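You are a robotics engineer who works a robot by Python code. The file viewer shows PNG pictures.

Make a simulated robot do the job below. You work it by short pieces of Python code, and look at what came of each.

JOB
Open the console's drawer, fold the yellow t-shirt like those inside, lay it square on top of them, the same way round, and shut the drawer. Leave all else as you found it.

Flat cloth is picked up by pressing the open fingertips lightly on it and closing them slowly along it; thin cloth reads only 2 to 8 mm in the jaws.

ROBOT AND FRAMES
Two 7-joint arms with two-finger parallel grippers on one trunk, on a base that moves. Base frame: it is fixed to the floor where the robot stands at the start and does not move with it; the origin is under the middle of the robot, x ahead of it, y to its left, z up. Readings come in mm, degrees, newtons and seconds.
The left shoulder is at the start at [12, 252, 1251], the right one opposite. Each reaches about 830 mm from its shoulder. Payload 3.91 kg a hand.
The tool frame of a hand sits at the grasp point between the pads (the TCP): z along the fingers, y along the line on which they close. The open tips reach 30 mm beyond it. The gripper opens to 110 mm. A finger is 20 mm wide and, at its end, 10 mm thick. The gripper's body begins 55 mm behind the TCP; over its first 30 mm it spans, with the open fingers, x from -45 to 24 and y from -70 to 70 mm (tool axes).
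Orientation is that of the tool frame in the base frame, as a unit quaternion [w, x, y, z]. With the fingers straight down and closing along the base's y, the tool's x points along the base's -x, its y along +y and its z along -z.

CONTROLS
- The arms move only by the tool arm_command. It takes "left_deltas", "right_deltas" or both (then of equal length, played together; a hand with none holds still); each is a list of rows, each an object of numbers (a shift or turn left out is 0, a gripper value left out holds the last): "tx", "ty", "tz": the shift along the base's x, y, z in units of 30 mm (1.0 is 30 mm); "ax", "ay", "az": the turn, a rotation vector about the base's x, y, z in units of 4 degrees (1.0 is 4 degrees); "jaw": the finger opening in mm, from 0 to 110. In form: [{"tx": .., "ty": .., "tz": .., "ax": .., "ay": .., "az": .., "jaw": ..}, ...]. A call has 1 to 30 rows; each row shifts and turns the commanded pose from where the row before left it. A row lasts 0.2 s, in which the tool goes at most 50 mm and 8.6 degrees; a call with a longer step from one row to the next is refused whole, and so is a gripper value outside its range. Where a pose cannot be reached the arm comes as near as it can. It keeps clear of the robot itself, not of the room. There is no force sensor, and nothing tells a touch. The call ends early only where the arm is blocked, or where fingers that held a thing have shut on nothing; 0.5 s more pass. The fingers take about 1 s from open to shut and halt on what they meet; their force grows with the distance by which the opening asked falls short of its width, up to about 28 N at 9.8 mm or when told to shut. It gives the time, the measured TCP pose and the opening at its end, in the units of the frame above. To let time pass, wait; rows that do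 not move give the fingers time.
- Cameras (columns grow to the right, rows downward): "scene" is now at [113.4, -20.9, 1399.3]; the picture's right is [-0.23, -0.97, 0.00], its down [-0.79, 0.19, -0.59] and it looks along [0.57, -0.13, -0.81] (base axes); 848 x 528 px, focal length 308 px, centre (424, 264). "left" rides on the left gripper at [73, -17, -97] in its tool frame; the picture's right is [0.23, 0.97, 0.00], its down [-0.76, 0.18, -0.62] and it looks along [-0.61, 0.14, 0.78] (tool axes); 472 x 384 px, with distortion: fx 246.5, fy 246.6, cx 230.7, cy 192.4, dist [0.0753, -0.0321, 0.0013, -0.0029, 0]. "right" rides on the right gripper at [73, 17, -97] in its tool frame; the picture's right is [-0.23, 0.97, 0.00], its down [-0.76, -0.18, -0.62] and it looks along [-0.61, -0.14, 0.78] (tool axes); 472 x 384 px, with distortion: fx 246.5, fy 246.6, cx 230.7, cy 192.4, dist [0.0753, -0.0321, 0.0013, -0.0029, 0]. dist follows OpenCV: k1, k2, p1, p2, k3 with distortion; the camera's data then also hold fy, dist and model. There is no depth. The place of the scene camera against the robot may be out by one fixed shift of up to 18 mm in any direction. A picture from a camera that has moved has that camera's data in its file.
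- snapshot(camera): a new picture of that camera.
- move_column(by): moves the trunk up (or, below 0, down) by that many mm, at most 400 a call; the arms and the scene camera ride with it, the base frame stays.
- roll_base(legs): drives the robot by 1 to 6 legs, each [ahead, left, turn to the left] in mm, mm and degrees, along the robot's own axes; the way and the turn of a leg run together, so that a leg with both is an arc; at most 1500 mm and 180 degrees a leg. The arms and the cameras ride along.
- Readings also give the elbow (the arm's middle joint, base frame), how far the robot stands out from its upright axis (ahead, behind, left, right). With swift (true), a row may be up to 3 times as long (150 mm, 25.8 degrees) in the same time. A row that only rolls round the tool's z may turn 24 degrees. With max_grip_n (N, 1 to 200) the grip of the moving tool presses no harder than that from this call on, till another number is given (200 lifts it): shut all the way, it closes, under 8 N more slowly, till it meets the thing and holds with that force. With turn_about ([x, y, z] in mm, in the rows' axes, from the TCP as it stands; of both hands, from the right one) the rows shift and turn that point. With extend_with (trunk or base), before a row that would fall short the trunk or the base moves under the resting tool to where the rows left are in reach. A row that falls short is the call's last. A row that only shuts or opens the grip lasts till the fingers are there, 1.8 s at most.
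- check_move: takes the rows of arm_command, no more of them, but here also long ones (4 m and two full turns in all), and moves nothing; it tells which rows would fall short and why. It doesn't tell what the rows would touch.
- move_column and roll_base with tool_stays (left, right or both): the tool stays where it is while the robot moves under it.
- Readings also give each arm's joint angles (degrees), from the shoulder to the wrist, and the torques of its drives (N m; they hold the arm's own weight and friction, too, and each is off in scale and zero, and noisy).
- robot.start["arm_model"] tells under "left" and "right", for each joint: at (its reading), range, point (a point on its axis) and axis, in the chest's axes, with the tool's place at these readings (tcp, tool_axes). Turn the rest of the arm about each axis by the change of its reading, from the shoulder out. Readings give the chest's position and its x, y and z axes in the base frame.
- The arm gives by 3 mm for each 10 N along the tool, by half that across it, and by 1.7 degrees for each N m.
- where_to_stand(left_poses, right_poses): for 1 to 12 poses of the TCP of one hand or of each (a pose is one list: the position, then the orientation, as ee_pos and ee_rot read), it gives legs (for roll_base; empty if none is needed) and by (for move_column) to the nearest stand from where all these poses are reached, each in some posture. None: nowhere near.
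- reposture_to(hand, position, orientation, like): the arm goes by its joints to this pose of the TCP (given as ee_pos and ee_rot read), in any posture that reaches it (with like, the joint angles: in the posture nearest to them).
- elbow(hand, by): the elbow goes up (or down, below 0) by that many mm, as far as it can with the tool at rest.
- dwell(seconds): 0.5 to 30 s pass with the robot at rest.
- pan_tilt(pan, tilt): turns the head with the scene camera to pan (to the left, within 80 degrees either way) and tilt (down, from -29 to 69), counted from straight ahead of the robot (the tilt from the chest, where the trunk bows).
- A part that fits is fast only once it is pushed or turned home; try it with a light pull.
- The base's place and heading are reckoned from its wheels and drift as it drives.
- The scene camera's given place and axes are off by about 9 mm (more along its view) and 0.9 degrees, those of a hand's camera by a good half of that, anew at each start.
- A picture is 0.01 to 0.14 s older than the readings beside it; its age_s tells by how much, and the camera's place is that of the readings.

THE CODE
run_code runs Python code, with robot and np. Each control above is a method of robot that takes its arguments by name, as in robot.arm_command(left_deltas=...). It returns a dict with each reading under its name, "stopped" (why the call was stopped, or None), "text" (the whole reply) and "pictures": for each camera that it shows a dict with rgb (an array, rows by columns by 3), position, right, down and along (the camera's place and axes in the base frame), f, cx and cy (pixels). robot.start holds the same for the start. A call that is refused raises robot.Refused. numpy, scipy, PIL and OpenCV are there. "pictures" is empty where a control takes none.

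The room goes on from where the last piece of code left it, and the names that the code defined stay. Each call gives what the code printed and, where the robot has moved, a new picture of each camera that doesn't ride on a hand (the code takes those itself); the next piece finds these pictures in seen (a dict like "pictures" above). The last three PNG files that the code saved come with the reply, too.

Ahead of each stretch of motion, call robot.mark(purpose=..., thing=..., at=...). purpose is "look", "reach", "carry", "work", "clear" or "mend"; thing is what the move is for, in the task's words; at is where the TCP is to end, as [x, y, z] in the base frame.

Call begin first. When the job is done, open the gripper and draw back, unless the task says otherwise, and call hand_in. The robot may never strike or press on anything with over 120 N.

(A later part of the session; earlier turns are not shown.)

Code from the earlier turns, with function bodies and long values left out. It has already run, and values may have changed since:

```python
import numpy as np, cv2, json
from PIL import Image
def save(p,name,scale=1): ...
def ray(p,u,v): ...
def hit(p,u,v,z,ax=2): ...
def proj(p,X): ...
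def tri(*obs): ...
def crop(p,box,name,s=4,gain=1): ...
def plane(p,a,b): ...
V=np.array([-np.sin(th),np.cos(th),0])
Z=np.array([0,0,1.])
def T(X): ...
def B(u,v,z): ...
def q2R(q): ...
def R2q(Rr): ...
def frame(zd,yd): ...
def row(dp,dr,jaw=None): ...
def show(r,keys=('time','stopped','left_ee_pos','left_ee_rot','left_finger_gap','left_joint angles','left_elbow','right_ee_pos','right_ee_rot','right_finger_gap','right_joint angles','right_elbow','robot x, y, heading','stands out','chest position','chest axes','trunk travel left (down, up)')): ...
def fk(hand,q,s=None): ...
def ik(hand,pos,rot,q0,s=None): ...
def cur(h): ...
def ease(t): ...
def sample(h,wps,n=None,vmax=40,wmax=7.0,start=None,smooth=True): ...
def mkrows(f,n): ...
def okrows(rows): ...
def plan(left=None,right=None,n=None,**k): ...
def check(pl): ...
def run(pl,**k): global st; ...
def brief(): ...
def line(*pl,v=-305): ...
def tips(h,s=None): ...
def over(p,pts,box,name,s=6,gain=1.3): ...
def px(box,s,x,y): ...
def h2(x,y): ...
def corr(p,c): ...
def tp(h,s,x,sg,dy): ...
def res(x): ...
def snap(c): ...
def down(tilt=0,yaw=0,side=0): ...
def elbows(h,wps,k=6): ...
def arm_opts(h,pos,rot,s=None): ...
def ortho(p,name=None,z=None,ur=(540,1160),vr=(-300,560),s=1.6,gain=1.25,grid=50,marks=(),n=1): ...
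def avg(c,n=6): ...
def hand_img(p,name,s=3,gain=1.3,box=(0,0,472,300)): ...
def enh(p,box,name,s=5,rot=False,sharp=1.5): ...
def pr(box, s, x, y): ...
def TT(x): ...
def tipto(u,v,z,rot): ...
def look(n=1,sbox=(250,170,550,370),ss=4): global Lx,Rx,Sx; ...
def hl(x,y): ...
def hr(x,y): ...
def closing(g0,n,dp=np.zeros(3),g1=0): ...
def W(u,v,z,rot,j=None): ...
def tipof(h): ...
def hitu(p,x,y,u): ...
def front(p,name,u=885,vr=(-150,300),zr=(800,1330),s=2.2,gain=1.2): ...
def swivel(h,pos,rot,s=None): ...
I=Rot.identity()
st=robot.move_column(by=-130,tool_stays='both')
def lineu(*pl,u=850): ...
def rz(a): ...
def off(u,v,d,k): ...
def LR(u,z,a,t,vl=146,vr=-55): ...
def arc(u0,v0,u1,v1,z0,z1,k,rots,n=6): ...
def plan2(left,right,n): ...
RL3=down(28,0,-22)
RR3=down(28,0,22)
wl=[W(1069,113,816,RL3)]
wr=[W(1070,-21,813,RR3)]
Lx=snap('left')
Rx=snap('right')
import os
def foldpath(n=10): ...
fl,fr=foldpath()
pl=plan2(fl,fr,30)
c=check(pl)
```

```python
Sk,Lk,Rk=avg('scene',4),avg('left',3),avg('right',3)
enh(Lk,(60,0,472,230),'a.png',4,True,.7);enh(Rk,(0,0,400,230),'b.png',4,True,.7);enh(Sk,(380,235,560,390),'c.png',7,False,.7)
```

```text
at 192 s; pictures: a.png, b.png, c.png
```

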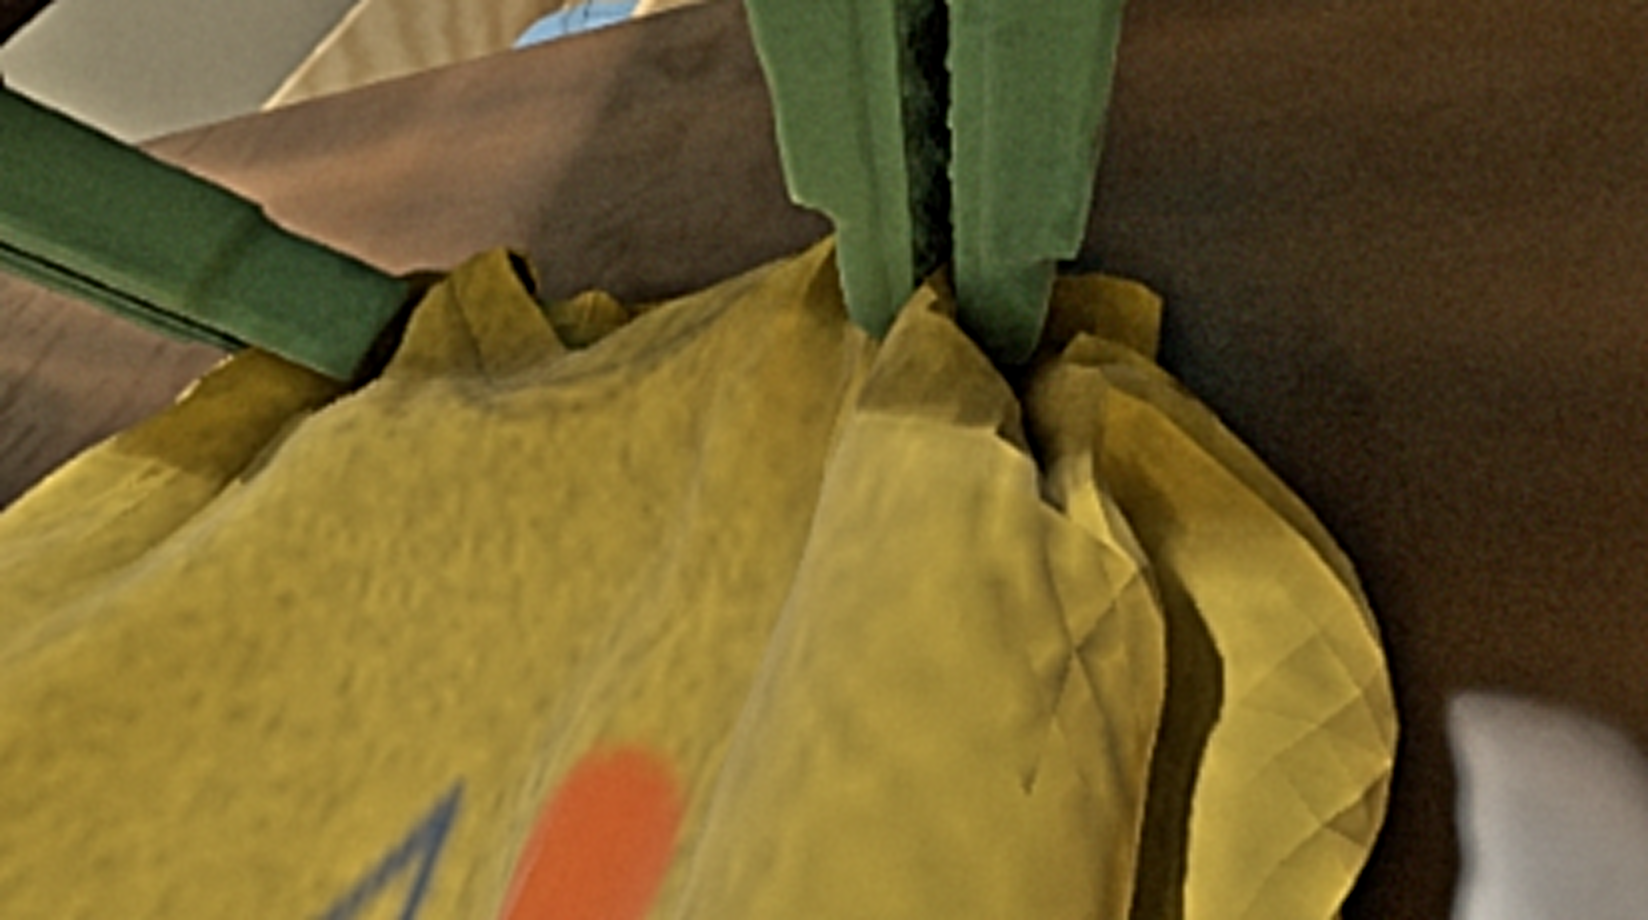

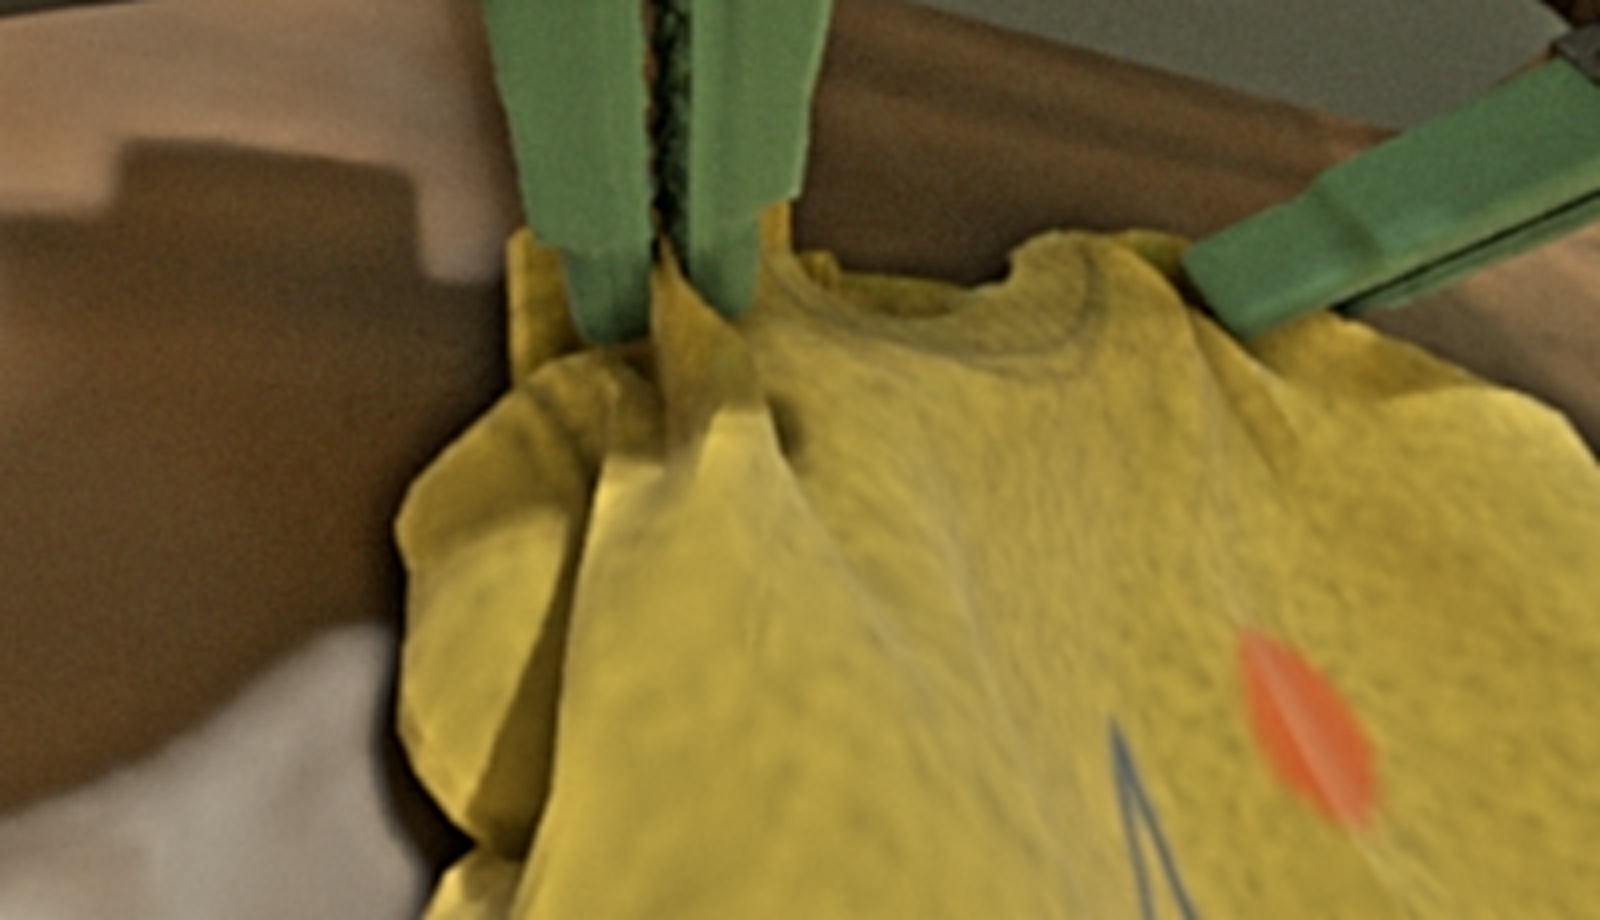

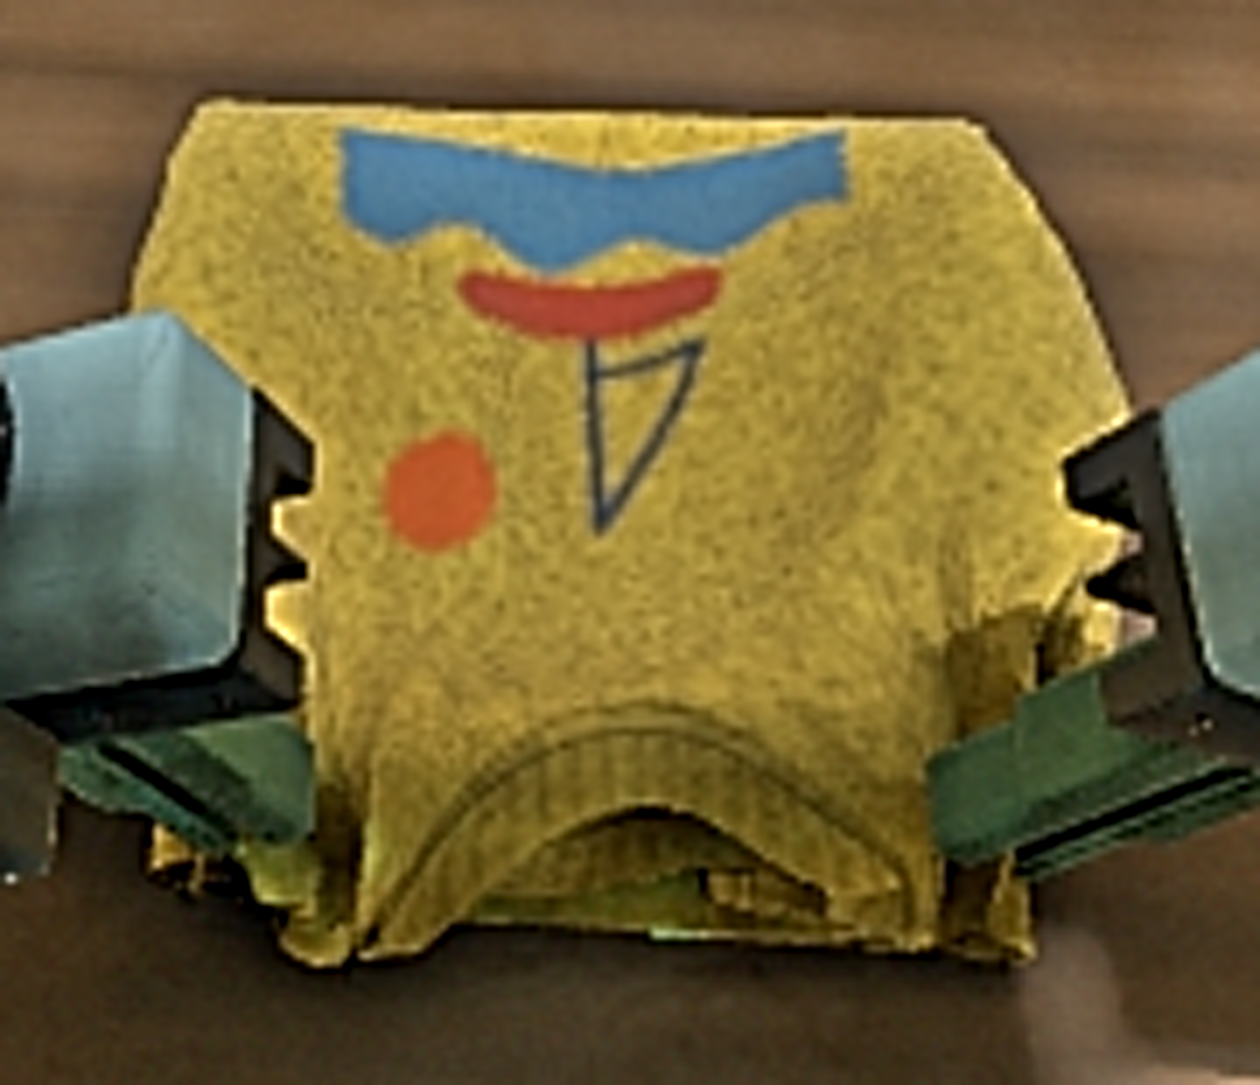

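```python
print(brief())
```

```text
t 191.7 stopped None chest [ 384.   90. 1119.] base [306.1, 156.9, 11.7]
left [705.1 126.5 854. ] z [ 0.01 -0.47 -0.89] y [ 0.   -0.89  0.47] gap 3.6 elb [ 668.  521. 1006.] q [96.8, 38.5, -83.3, 128.0, 72.1, -67.0, -91.4] tq [14.48, -0.5, 8.24, 4.42, 0.26, 0.33, -0.11]
right [705.4 -37.1 850.3] z [-0.01  0.47 -0.88] y [-0.   -0.88 -0.47] gap 3.6 elb [ 591. -411.  998.] q [87.4, 52.2, -72.6, 130.4, 78.8, -69.2, -107.7] tq [11.82, 5.44, 6.3, 2.58, -0.19, 0.31, 0.18]
None
at 192 s; pictures: none, as the robot has not moved
```

```python
look(6,(300,190,540,370),5)
ortho(Sx,'ortho.png',z=820,ur=(600,980),vr=(-160,240),s=2.5)
```

```text
at 192 s; pictures: hands.png, scene.png, ortho.png
```

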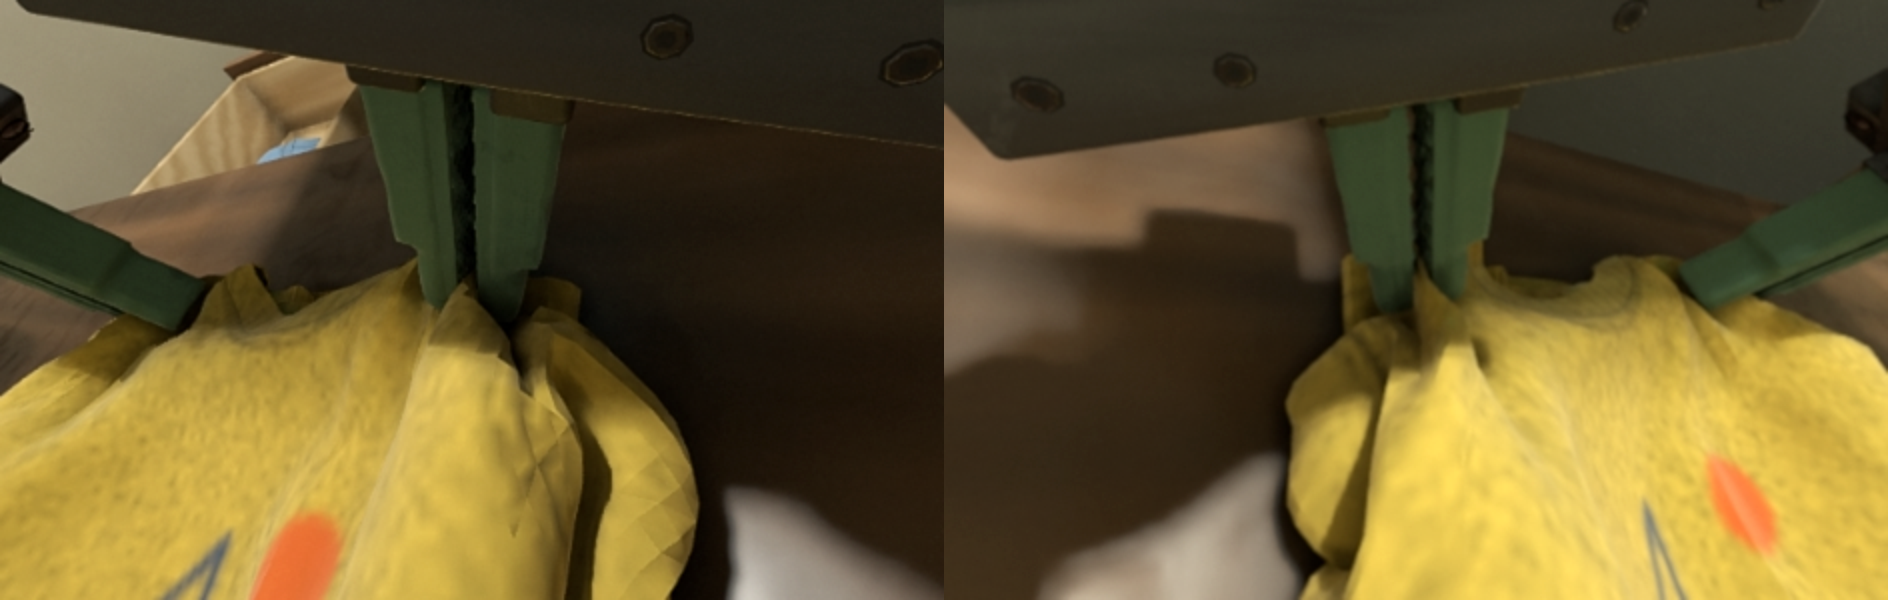

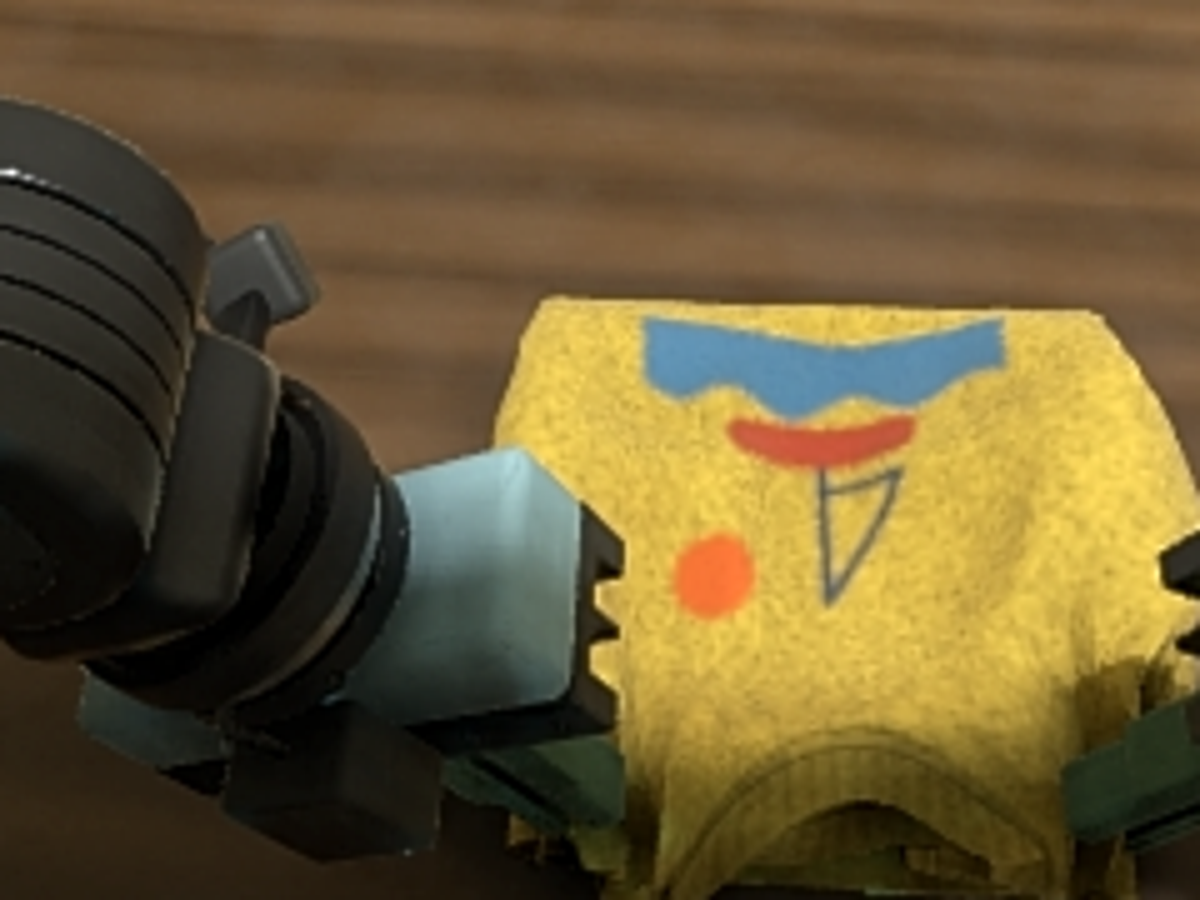

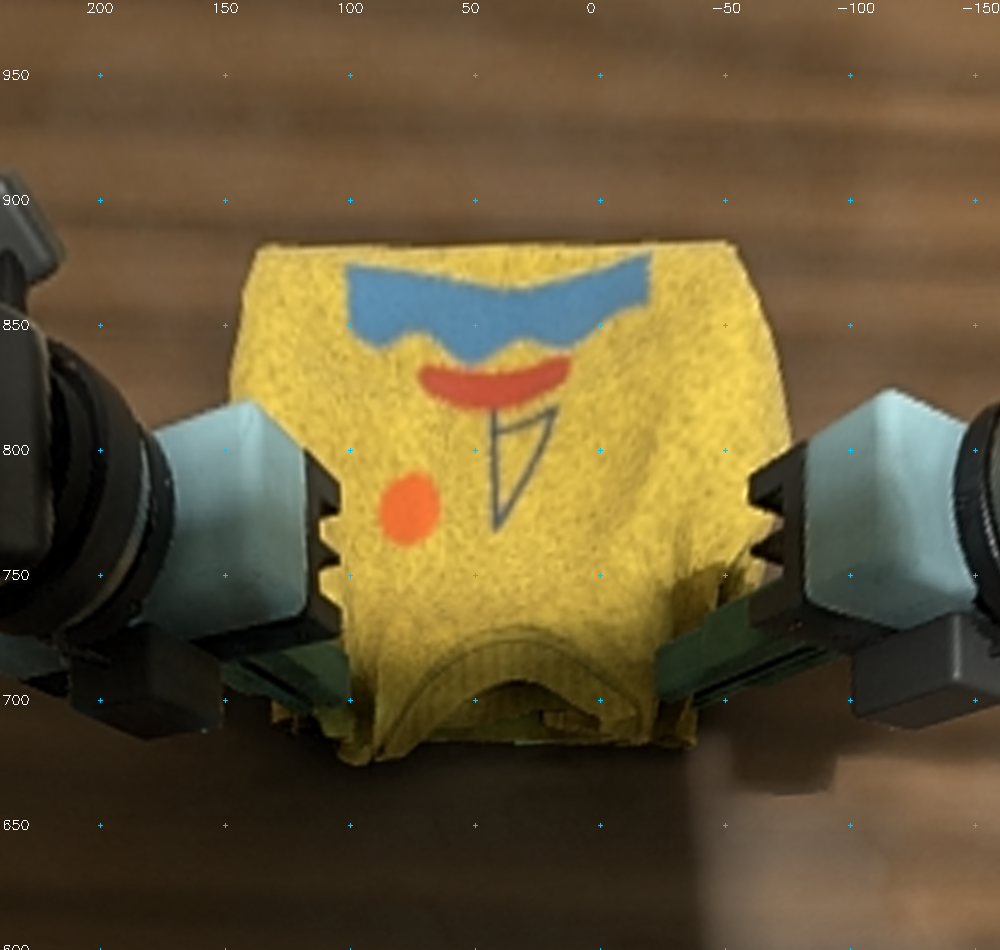

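```python
import time
def unfoldpath(n=10):
    wl=[];wr=[]
    for i in range(n-1,-1,-1):
        t=i/n;f=(1-np.cos(np.pi*t))/2;f=0.75*f+0.25*t;u=1069+(705-1069)*f;z=816+12*t+158*max(np.sin(np.pi*t),0)**0.9
        tl=28*(1-t);sd=22+10*np.sin(np.pi*t)+6*t
        wl.append(W(u,113,z+2,down(tl,-180*t,-sd)));wr.append(W(u,-20-2*t,z-2,down(tl,180*t,sd)))
    return wl,wr
ul,ur_=unfoldpath()
pl=plan2(ul,ur_,28);print(check(pl))
# reach for U-closing vertical tool at the far end
for u in (900,950,1000,1050,1090):
    for tl in (0,-10):
        o=[]
        for h,v,yaw,sd in (('left',112,-90,-12),('right',-24,90,12)):
            w=W(u,v,805,down(tl,yaw,sd));q,e=ik(h,w[0],w[1],np.array(st[h+'_joint angles']))
            o.append((q.round().tolist(),round(e,1),T(fk(h,q)[2][3]).round().tolist(),T(w[1].apply([1,0,0])).round(2).tolist()))
        print(u,tl,o)
print([ (j['range']) for j in robot.start['arm_model']['left']['joints']] if 'joints' in robot.start['arm_model']['left'] else robot.start['arm_model']['left'])
```

```text
(28, 'every row is in reach')
900 0 [([102.0, 18.0, -79.0, 78.0, 79.0, -82.0, -31.0], np.float64(0.0), [720.0, 409.0, 1018.0], [-0.0, 1.0, -0.0]), ([98.0, 27.0, -72.0, 83.0, 78.0, -86.0, -39.0], np.float64(0.0), [687.0, -292.0, 1004.0], [-0.0, -1.0, -0.0])]
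900 -10 [([103.0, 13.0, -79.0, 65.0, 88.0, -87.0, -39.0], np.float64(0.0), [727.0, 382.0, 1025.0], [-0.0, 1.0, -0.0]), ([101.0, 22.0, -74.0, 71.0, 86.0, -91.0, -46.0], np.float64(0.0), [701.0, -266.0, 1015.0], [-0.0, -1.0, -0.0])]
950 0 [([104.0, 11.0, -78.0, 61.0, 81.0, -81.0, -41.0], np.float64(0.0), [728.0, 373.0, 1028.0], [-0.0, 1.0, -0.0]), ([101.0, 20.0, -73.0, 67.0, 79.0, -85.0, -48.0], np.float64(0.0), [704.0, -256.0, 1016.0], [-0.0, -1.0, -0.0])]
950 -10 [([105.0, 4.0, -77.0, 43.0, 87.0, -89.0, -53.0], np.float64(0.0), [732.0, 328.0, 1036.0], [-0.0, 1.0, -0.0]), ([103.0, 13.0, -73.0, 50.0, 85.0, -92.0, -57.0], np.float64(0.0), [717.0, -216.0, 1027.0], [-0.0, -1.0, -0.0])]
1000 0 [([107.0, 0.0, -76.0, 35.0, 82.0, -81.0, -56.0], np.float64(0.0), [732.0, 309.0, 1044.0], [-0.0, 1.0, -0.0]), ([104.0, 10.0, -72.0, 44.0, 80.0, -83.0, -60.0], np.float64(0.0), [720.0, -200.0, 1033.0], [-0.0, -1.0, -0.0])]
1000 -10 [([109.0, -10.0, -72.0, 11.0, 84.0, -86.0, -70.0], np.float64(16.2), [723.0, 249.0, 1062.0], [-0.0, 1.0, -0.0]), ([109.0, -4.0, -72.0, 11.0, 84.0, -89.0, -78.0], np.float64(8.3), [725.0, -115.0, 1062.0], [-0.0, -1.0, -0.0])]
1050 0 [([109.0, -10.0, -74.0, 11.0, 81.0, -75.0, -70.0], np.float64(24.2), [724.0, 251.0, 1063.0], [-0.0, 1.0, -0.0]), ([110.0, -4.0, -74.0, 11.0, 84.0, -78.0, -78.0], np.float64(16.5), [725.0, -116.0, 1063.0], [-0.0, -1.0, -0.0])]
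1050 -10 [([110.0, -9.0, -73.0, 11.0, 83.0, -80.0, -71.0], np.float64(50.9), [725.0, 255.0, 1064.0], [-0.0, 1.0, -0.0]), ([110.0, -4.0, -78.0, 11.0, 89.0, -82.0, -78.0], np.float64(44.0), [725.0, -118.0, 1064.0], [-0.0, -1.0, -0.0])]
1090 0 [([110.0, -9.0, -74.0, 11.0, 81.0, -70.0, -71.0], np.float64(52.5), [725.0, 255.0, 1063.0], [-0.0, 1.0, -0.0]), ([110.0, -4.0, -79.0, 11.0, 88.0, -72.0, -78.0], np.float64(45.4), [725.0, -118.0, 1064.0], [-0.0, -1.0, -0.0])]
1090 -10 [([110.0, -8.0, -74.0, 11.0, 84.0, -75.0, -72.0], np.float64(79.1), [727.0, 259.0, 1065.0], [-0.0, 1.0, -0.0]), ([111.0, -3.0, -79.0, 11.0, 89.0, -77.0, -79.0], np.float64(72.7), [726.0, -120.0, 1065.0], [-0.0, -1.0, -0.0])]
{'at': [66.35, 20.95, -73.27, 94.5, 59.38, -94.93, 67.63], 'range': [[-66.0, 170.0], [-23.0, 147.0], [-147.0, 147.0], [2.0, 144.0], [-164.0, 164.0], [-115.0, 115.0], [-172.0, 172.0]], 'point': [[20.0, 182.0, 0.0], [20.0, 252.0, 0.0], [105.4, 287.7, -37.4], [317.6, 344.2, -120.9], [379.6, 262.3, -116.5], [455.0, 70.2, -84.1], [464.3, 69.9, -138.3]], 'axis': [[0.0, -1.0, 0.0], [0.4012, 0.0, 0.916], [-0.8555, -0.3575, 0.3747], [-0.2899, -0.2688, -0.9185], [-0.3607, 0.9197, -0.1552], [-0.9105, -0.3833, -0.155], [-0.1703, 0.0061, 0.9854]], 'slides': [False, False, False, False, False, False, False], 'tcp': [487.3, 69.1, -271.3], 'tool_axes': [[-0.9854, -0.003, -0.1703], [-0.002, 1.0, -0.0065], [0.1703, -0.0061, -0.9854]]}
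at 192 s; pictures: scene
```

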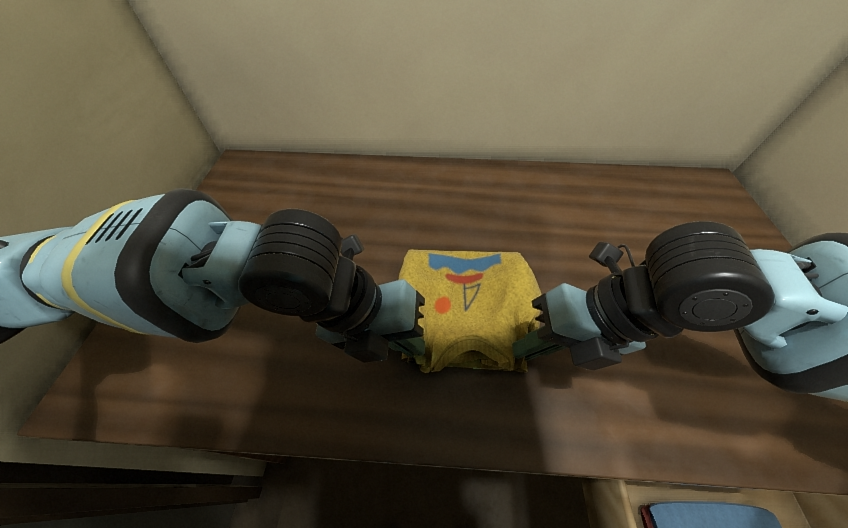

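```python
robot.mark(purpose='mend',thing='yellow t-shirt: open the last fold, whose sleeves slipped out',at=[float(x) for x in ul[-1][0]])
pl=plan2(ul[:6],ur_[:6],17);print(check(pl))
run(pl);brief()
look(3,(280,150,560,390),4)
```

```text
(17, 'every row is in reach')
t 195.7 stopped None chest [ 384.   90. 1119.] base [306.1, 156.9, 11.7]
left [929.8 128.4 997.5] z [ 0.29 -0.54 -0.79] y [0.91 0.41 0.06] gap 3.6 elb [ 708.  474. 1058.] q [107.2, 29.0, -66.4, 93.1, 80.4, -70.5, -5.7] tq [20.08, -0.71, 9.59, 3.13, 0.16, 0.25, -0.04]
right [930.  -36.5 993.3] z [ 0.29  0.53 -0.8 ] y [-0.91  0.41 -0.06] gap 3.6 elb [ 670. -347. 1047.] q [103.5, 36.9, -61.3, 94.3, 84.7, -72.9, -15.7] tq [18.67, 4.09, 7.06, 1.41, -0.27, 0.38, 0.28]
at 196 s; pictures: scene, hands.png, scene.png
```

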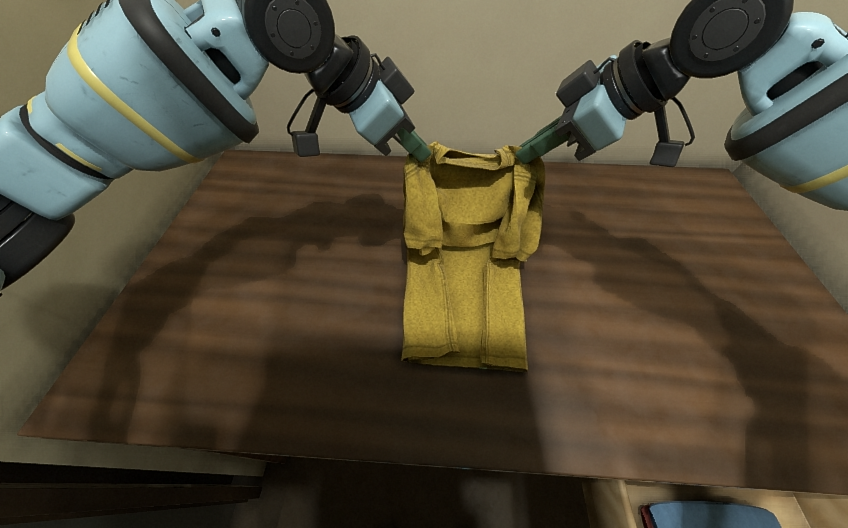

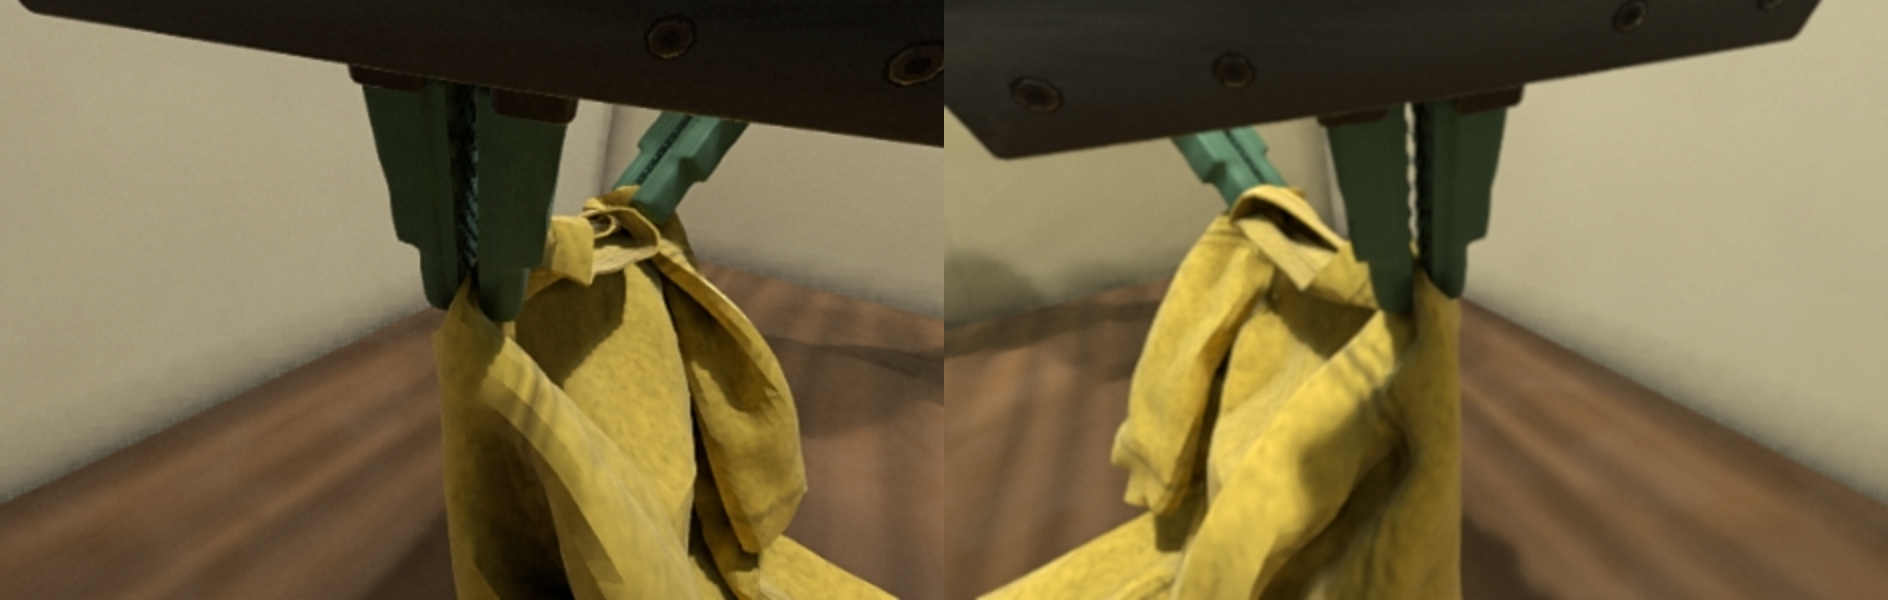

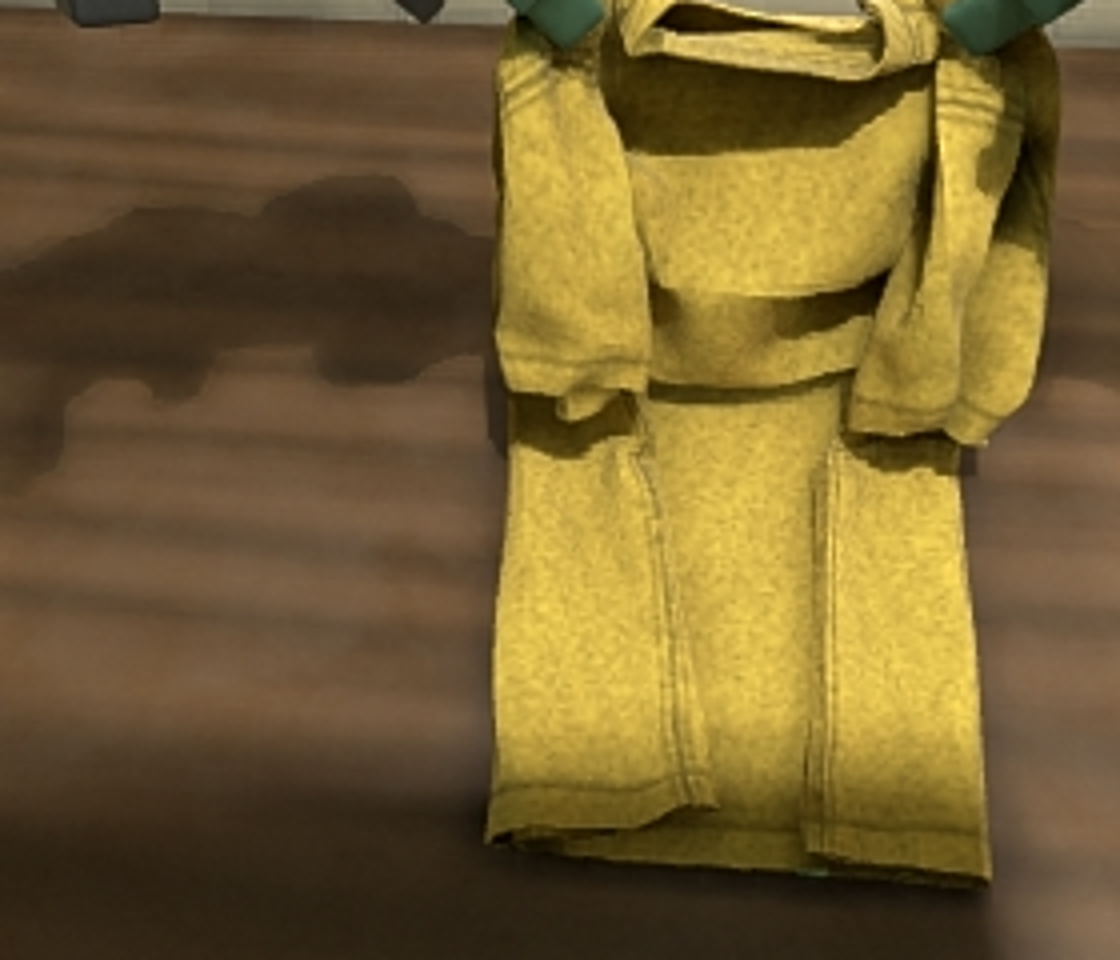

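```python
pl=plan2(ul[6:],ur_[6:],13);print(check(pl))
run(pl);brief()
look(3,(330,160,600,390),4)
ortho(Sx,'ortho.png',z=812,ur=(640,1140),vr=(-160,240),s=2)
```

```text
(13, 'every row is in reach')
t 199.3 stopped None chest [ 383.   90. 1119.] base [306.1, 156.9, 11.7]
left [1054.   123.3  842.9] z [ 0.47 -0.33 -0.82] y [ 0.    0.93 -0.37] gap 3.4 elb [ 720.  374. 1000.] q [98.0, 11.3, -68.9, 57.2, 58.5, -57.2, 49.5] tq [21.0, -0.88, 6.68, 5.08, 0.22, 0.28, -0.13]
right [1054.4  -30.6  838.8] z [ 0.47  0.33 -0.82] y [-0.    0.93  0.37] gap 3.6 elb [ 699. -249.  997.] q [96.7, 18.9, -67.1, 59.9, 64.3, -56.9, 40.7] tq [21.08, 2.63, 5.92, 3.14, -0.11, 0.52, 0.29]
at 199 s; pictures: scene, hands.png, scene.png, ortho.png
```

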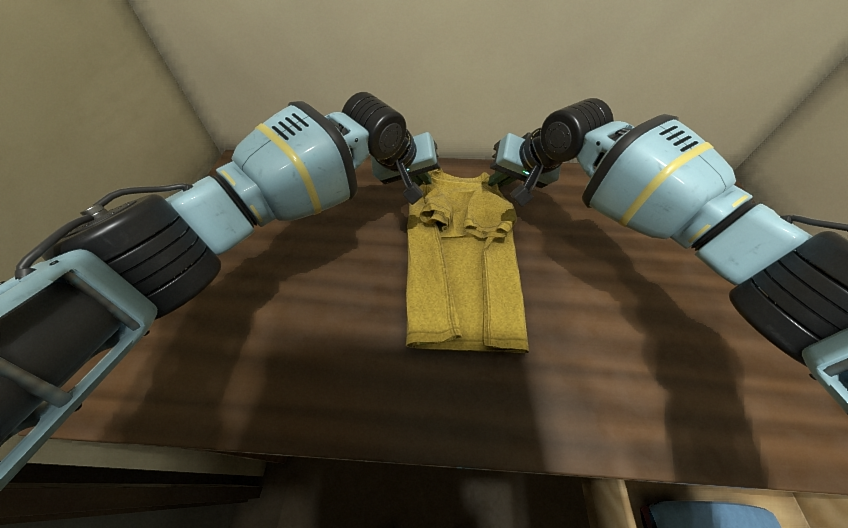

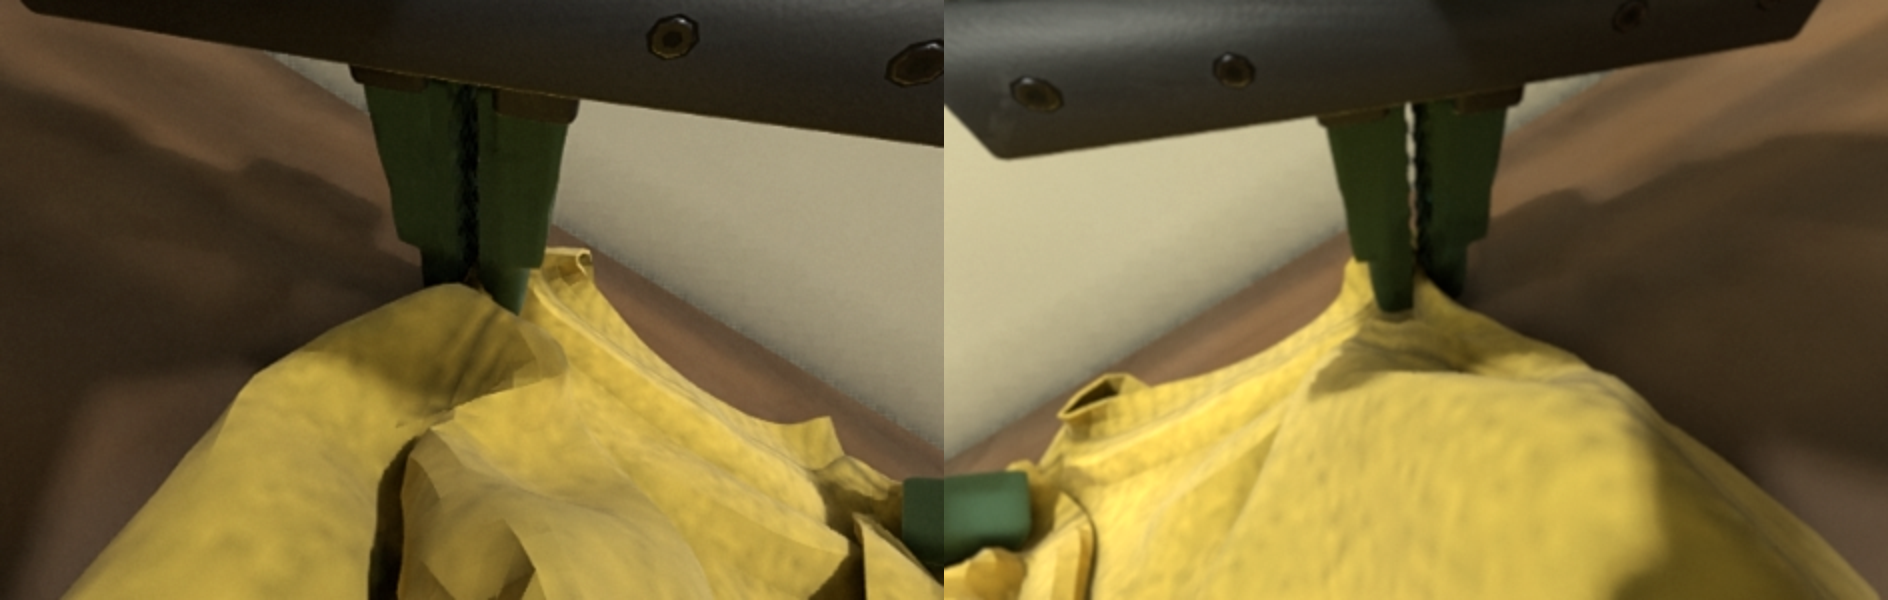

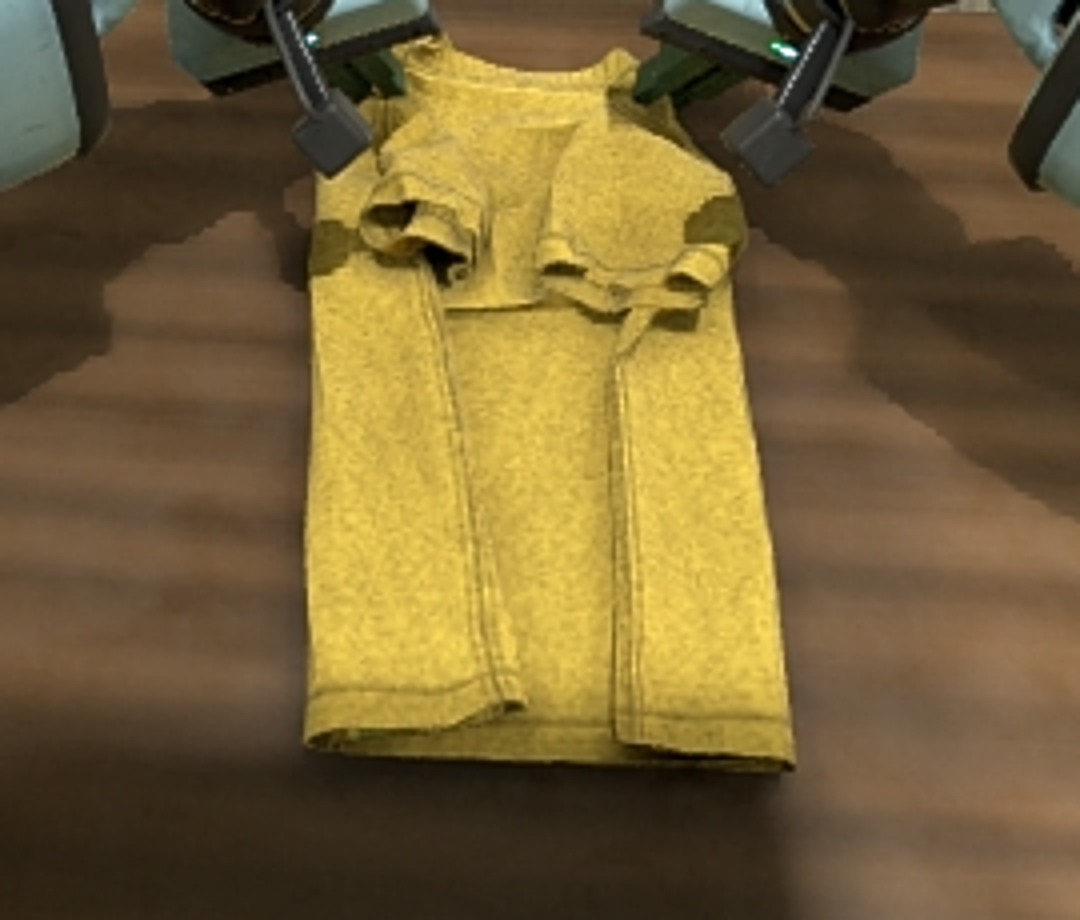

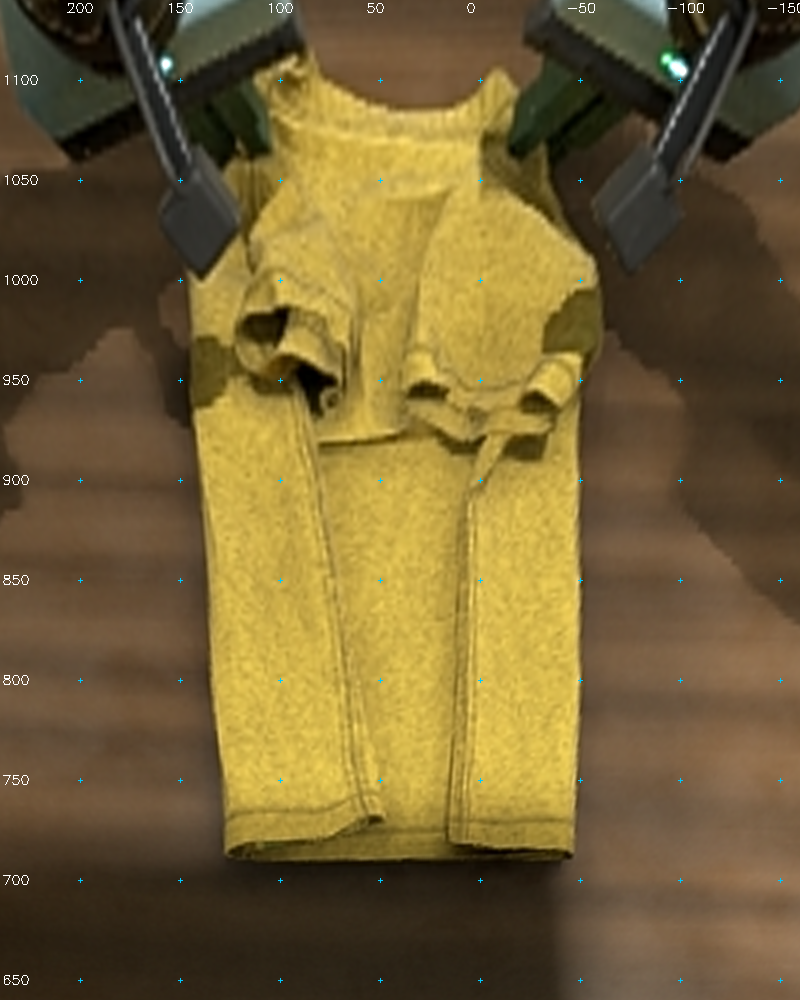

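```python
wl=[W(1067,116,826,down(28,0,-22),22),W(1050,125,870,down(24,-8,-20),34),W(1005,140,915,down(18,-20,-18),40)]
wr=[W(1067,-23,822,down(28,0,22),22),W(1050,-32,866,down(24,8,20),34),W(1005,-50,912,down(18,20,18),40)]
robot.mark(purpose='clear',thing='yellow t-shirt shoulders',at=[float(x) for x in wl[-1][0]])
run(dict(left_deltas=[row(np.zeros(3),I,12),row(1*Z,I,20)],right_deltas=[row(np.zeros(3),I,12),row(1*Z,I,20)]))
pl=plan(left=wl,right=wr);print(check(pl))
run(pl);brief()
look(4,(370,150,570,290),6)
ortho(Sx,'ortho.png',z=815,ur=(680,1140),vr=(-140,220),s=2.4)
```

```text
(4, 'every row is in reach')
t 206.5 stopped None chest [ 384.   90. 1119.] base [306.1, 156.9, 11.7]
left [995.8 149.1 942.1] z [ 0.31 -0.29 -0.91] y [ 0.32  0.93 -0.19] gap 40.8 elb [ 725.  421. 1055.] q [107.5, 19.5, -69.3, 73.3, 71.0, -77.8, 34.1] tq [21.89, -1.79, 8.52, 3.9, 0.07, 0.41, -0.08]
right [995.1 -59.1 939.4] z [ 0.31  0.3  -0.9 ] y [-0.32  0.93  0.19] gap 40.6 elb [ 696. -298. 1048.] q [105.4, 27.7, -66.2, 75.8, 74.1, -78.1, 25.6] tq [21.6, 1.87, 6.71, 2.0, -0.07, 0.33, 0.23]
at 207 s; pictures: scene, hands.png, scene.png, ortho.png
```

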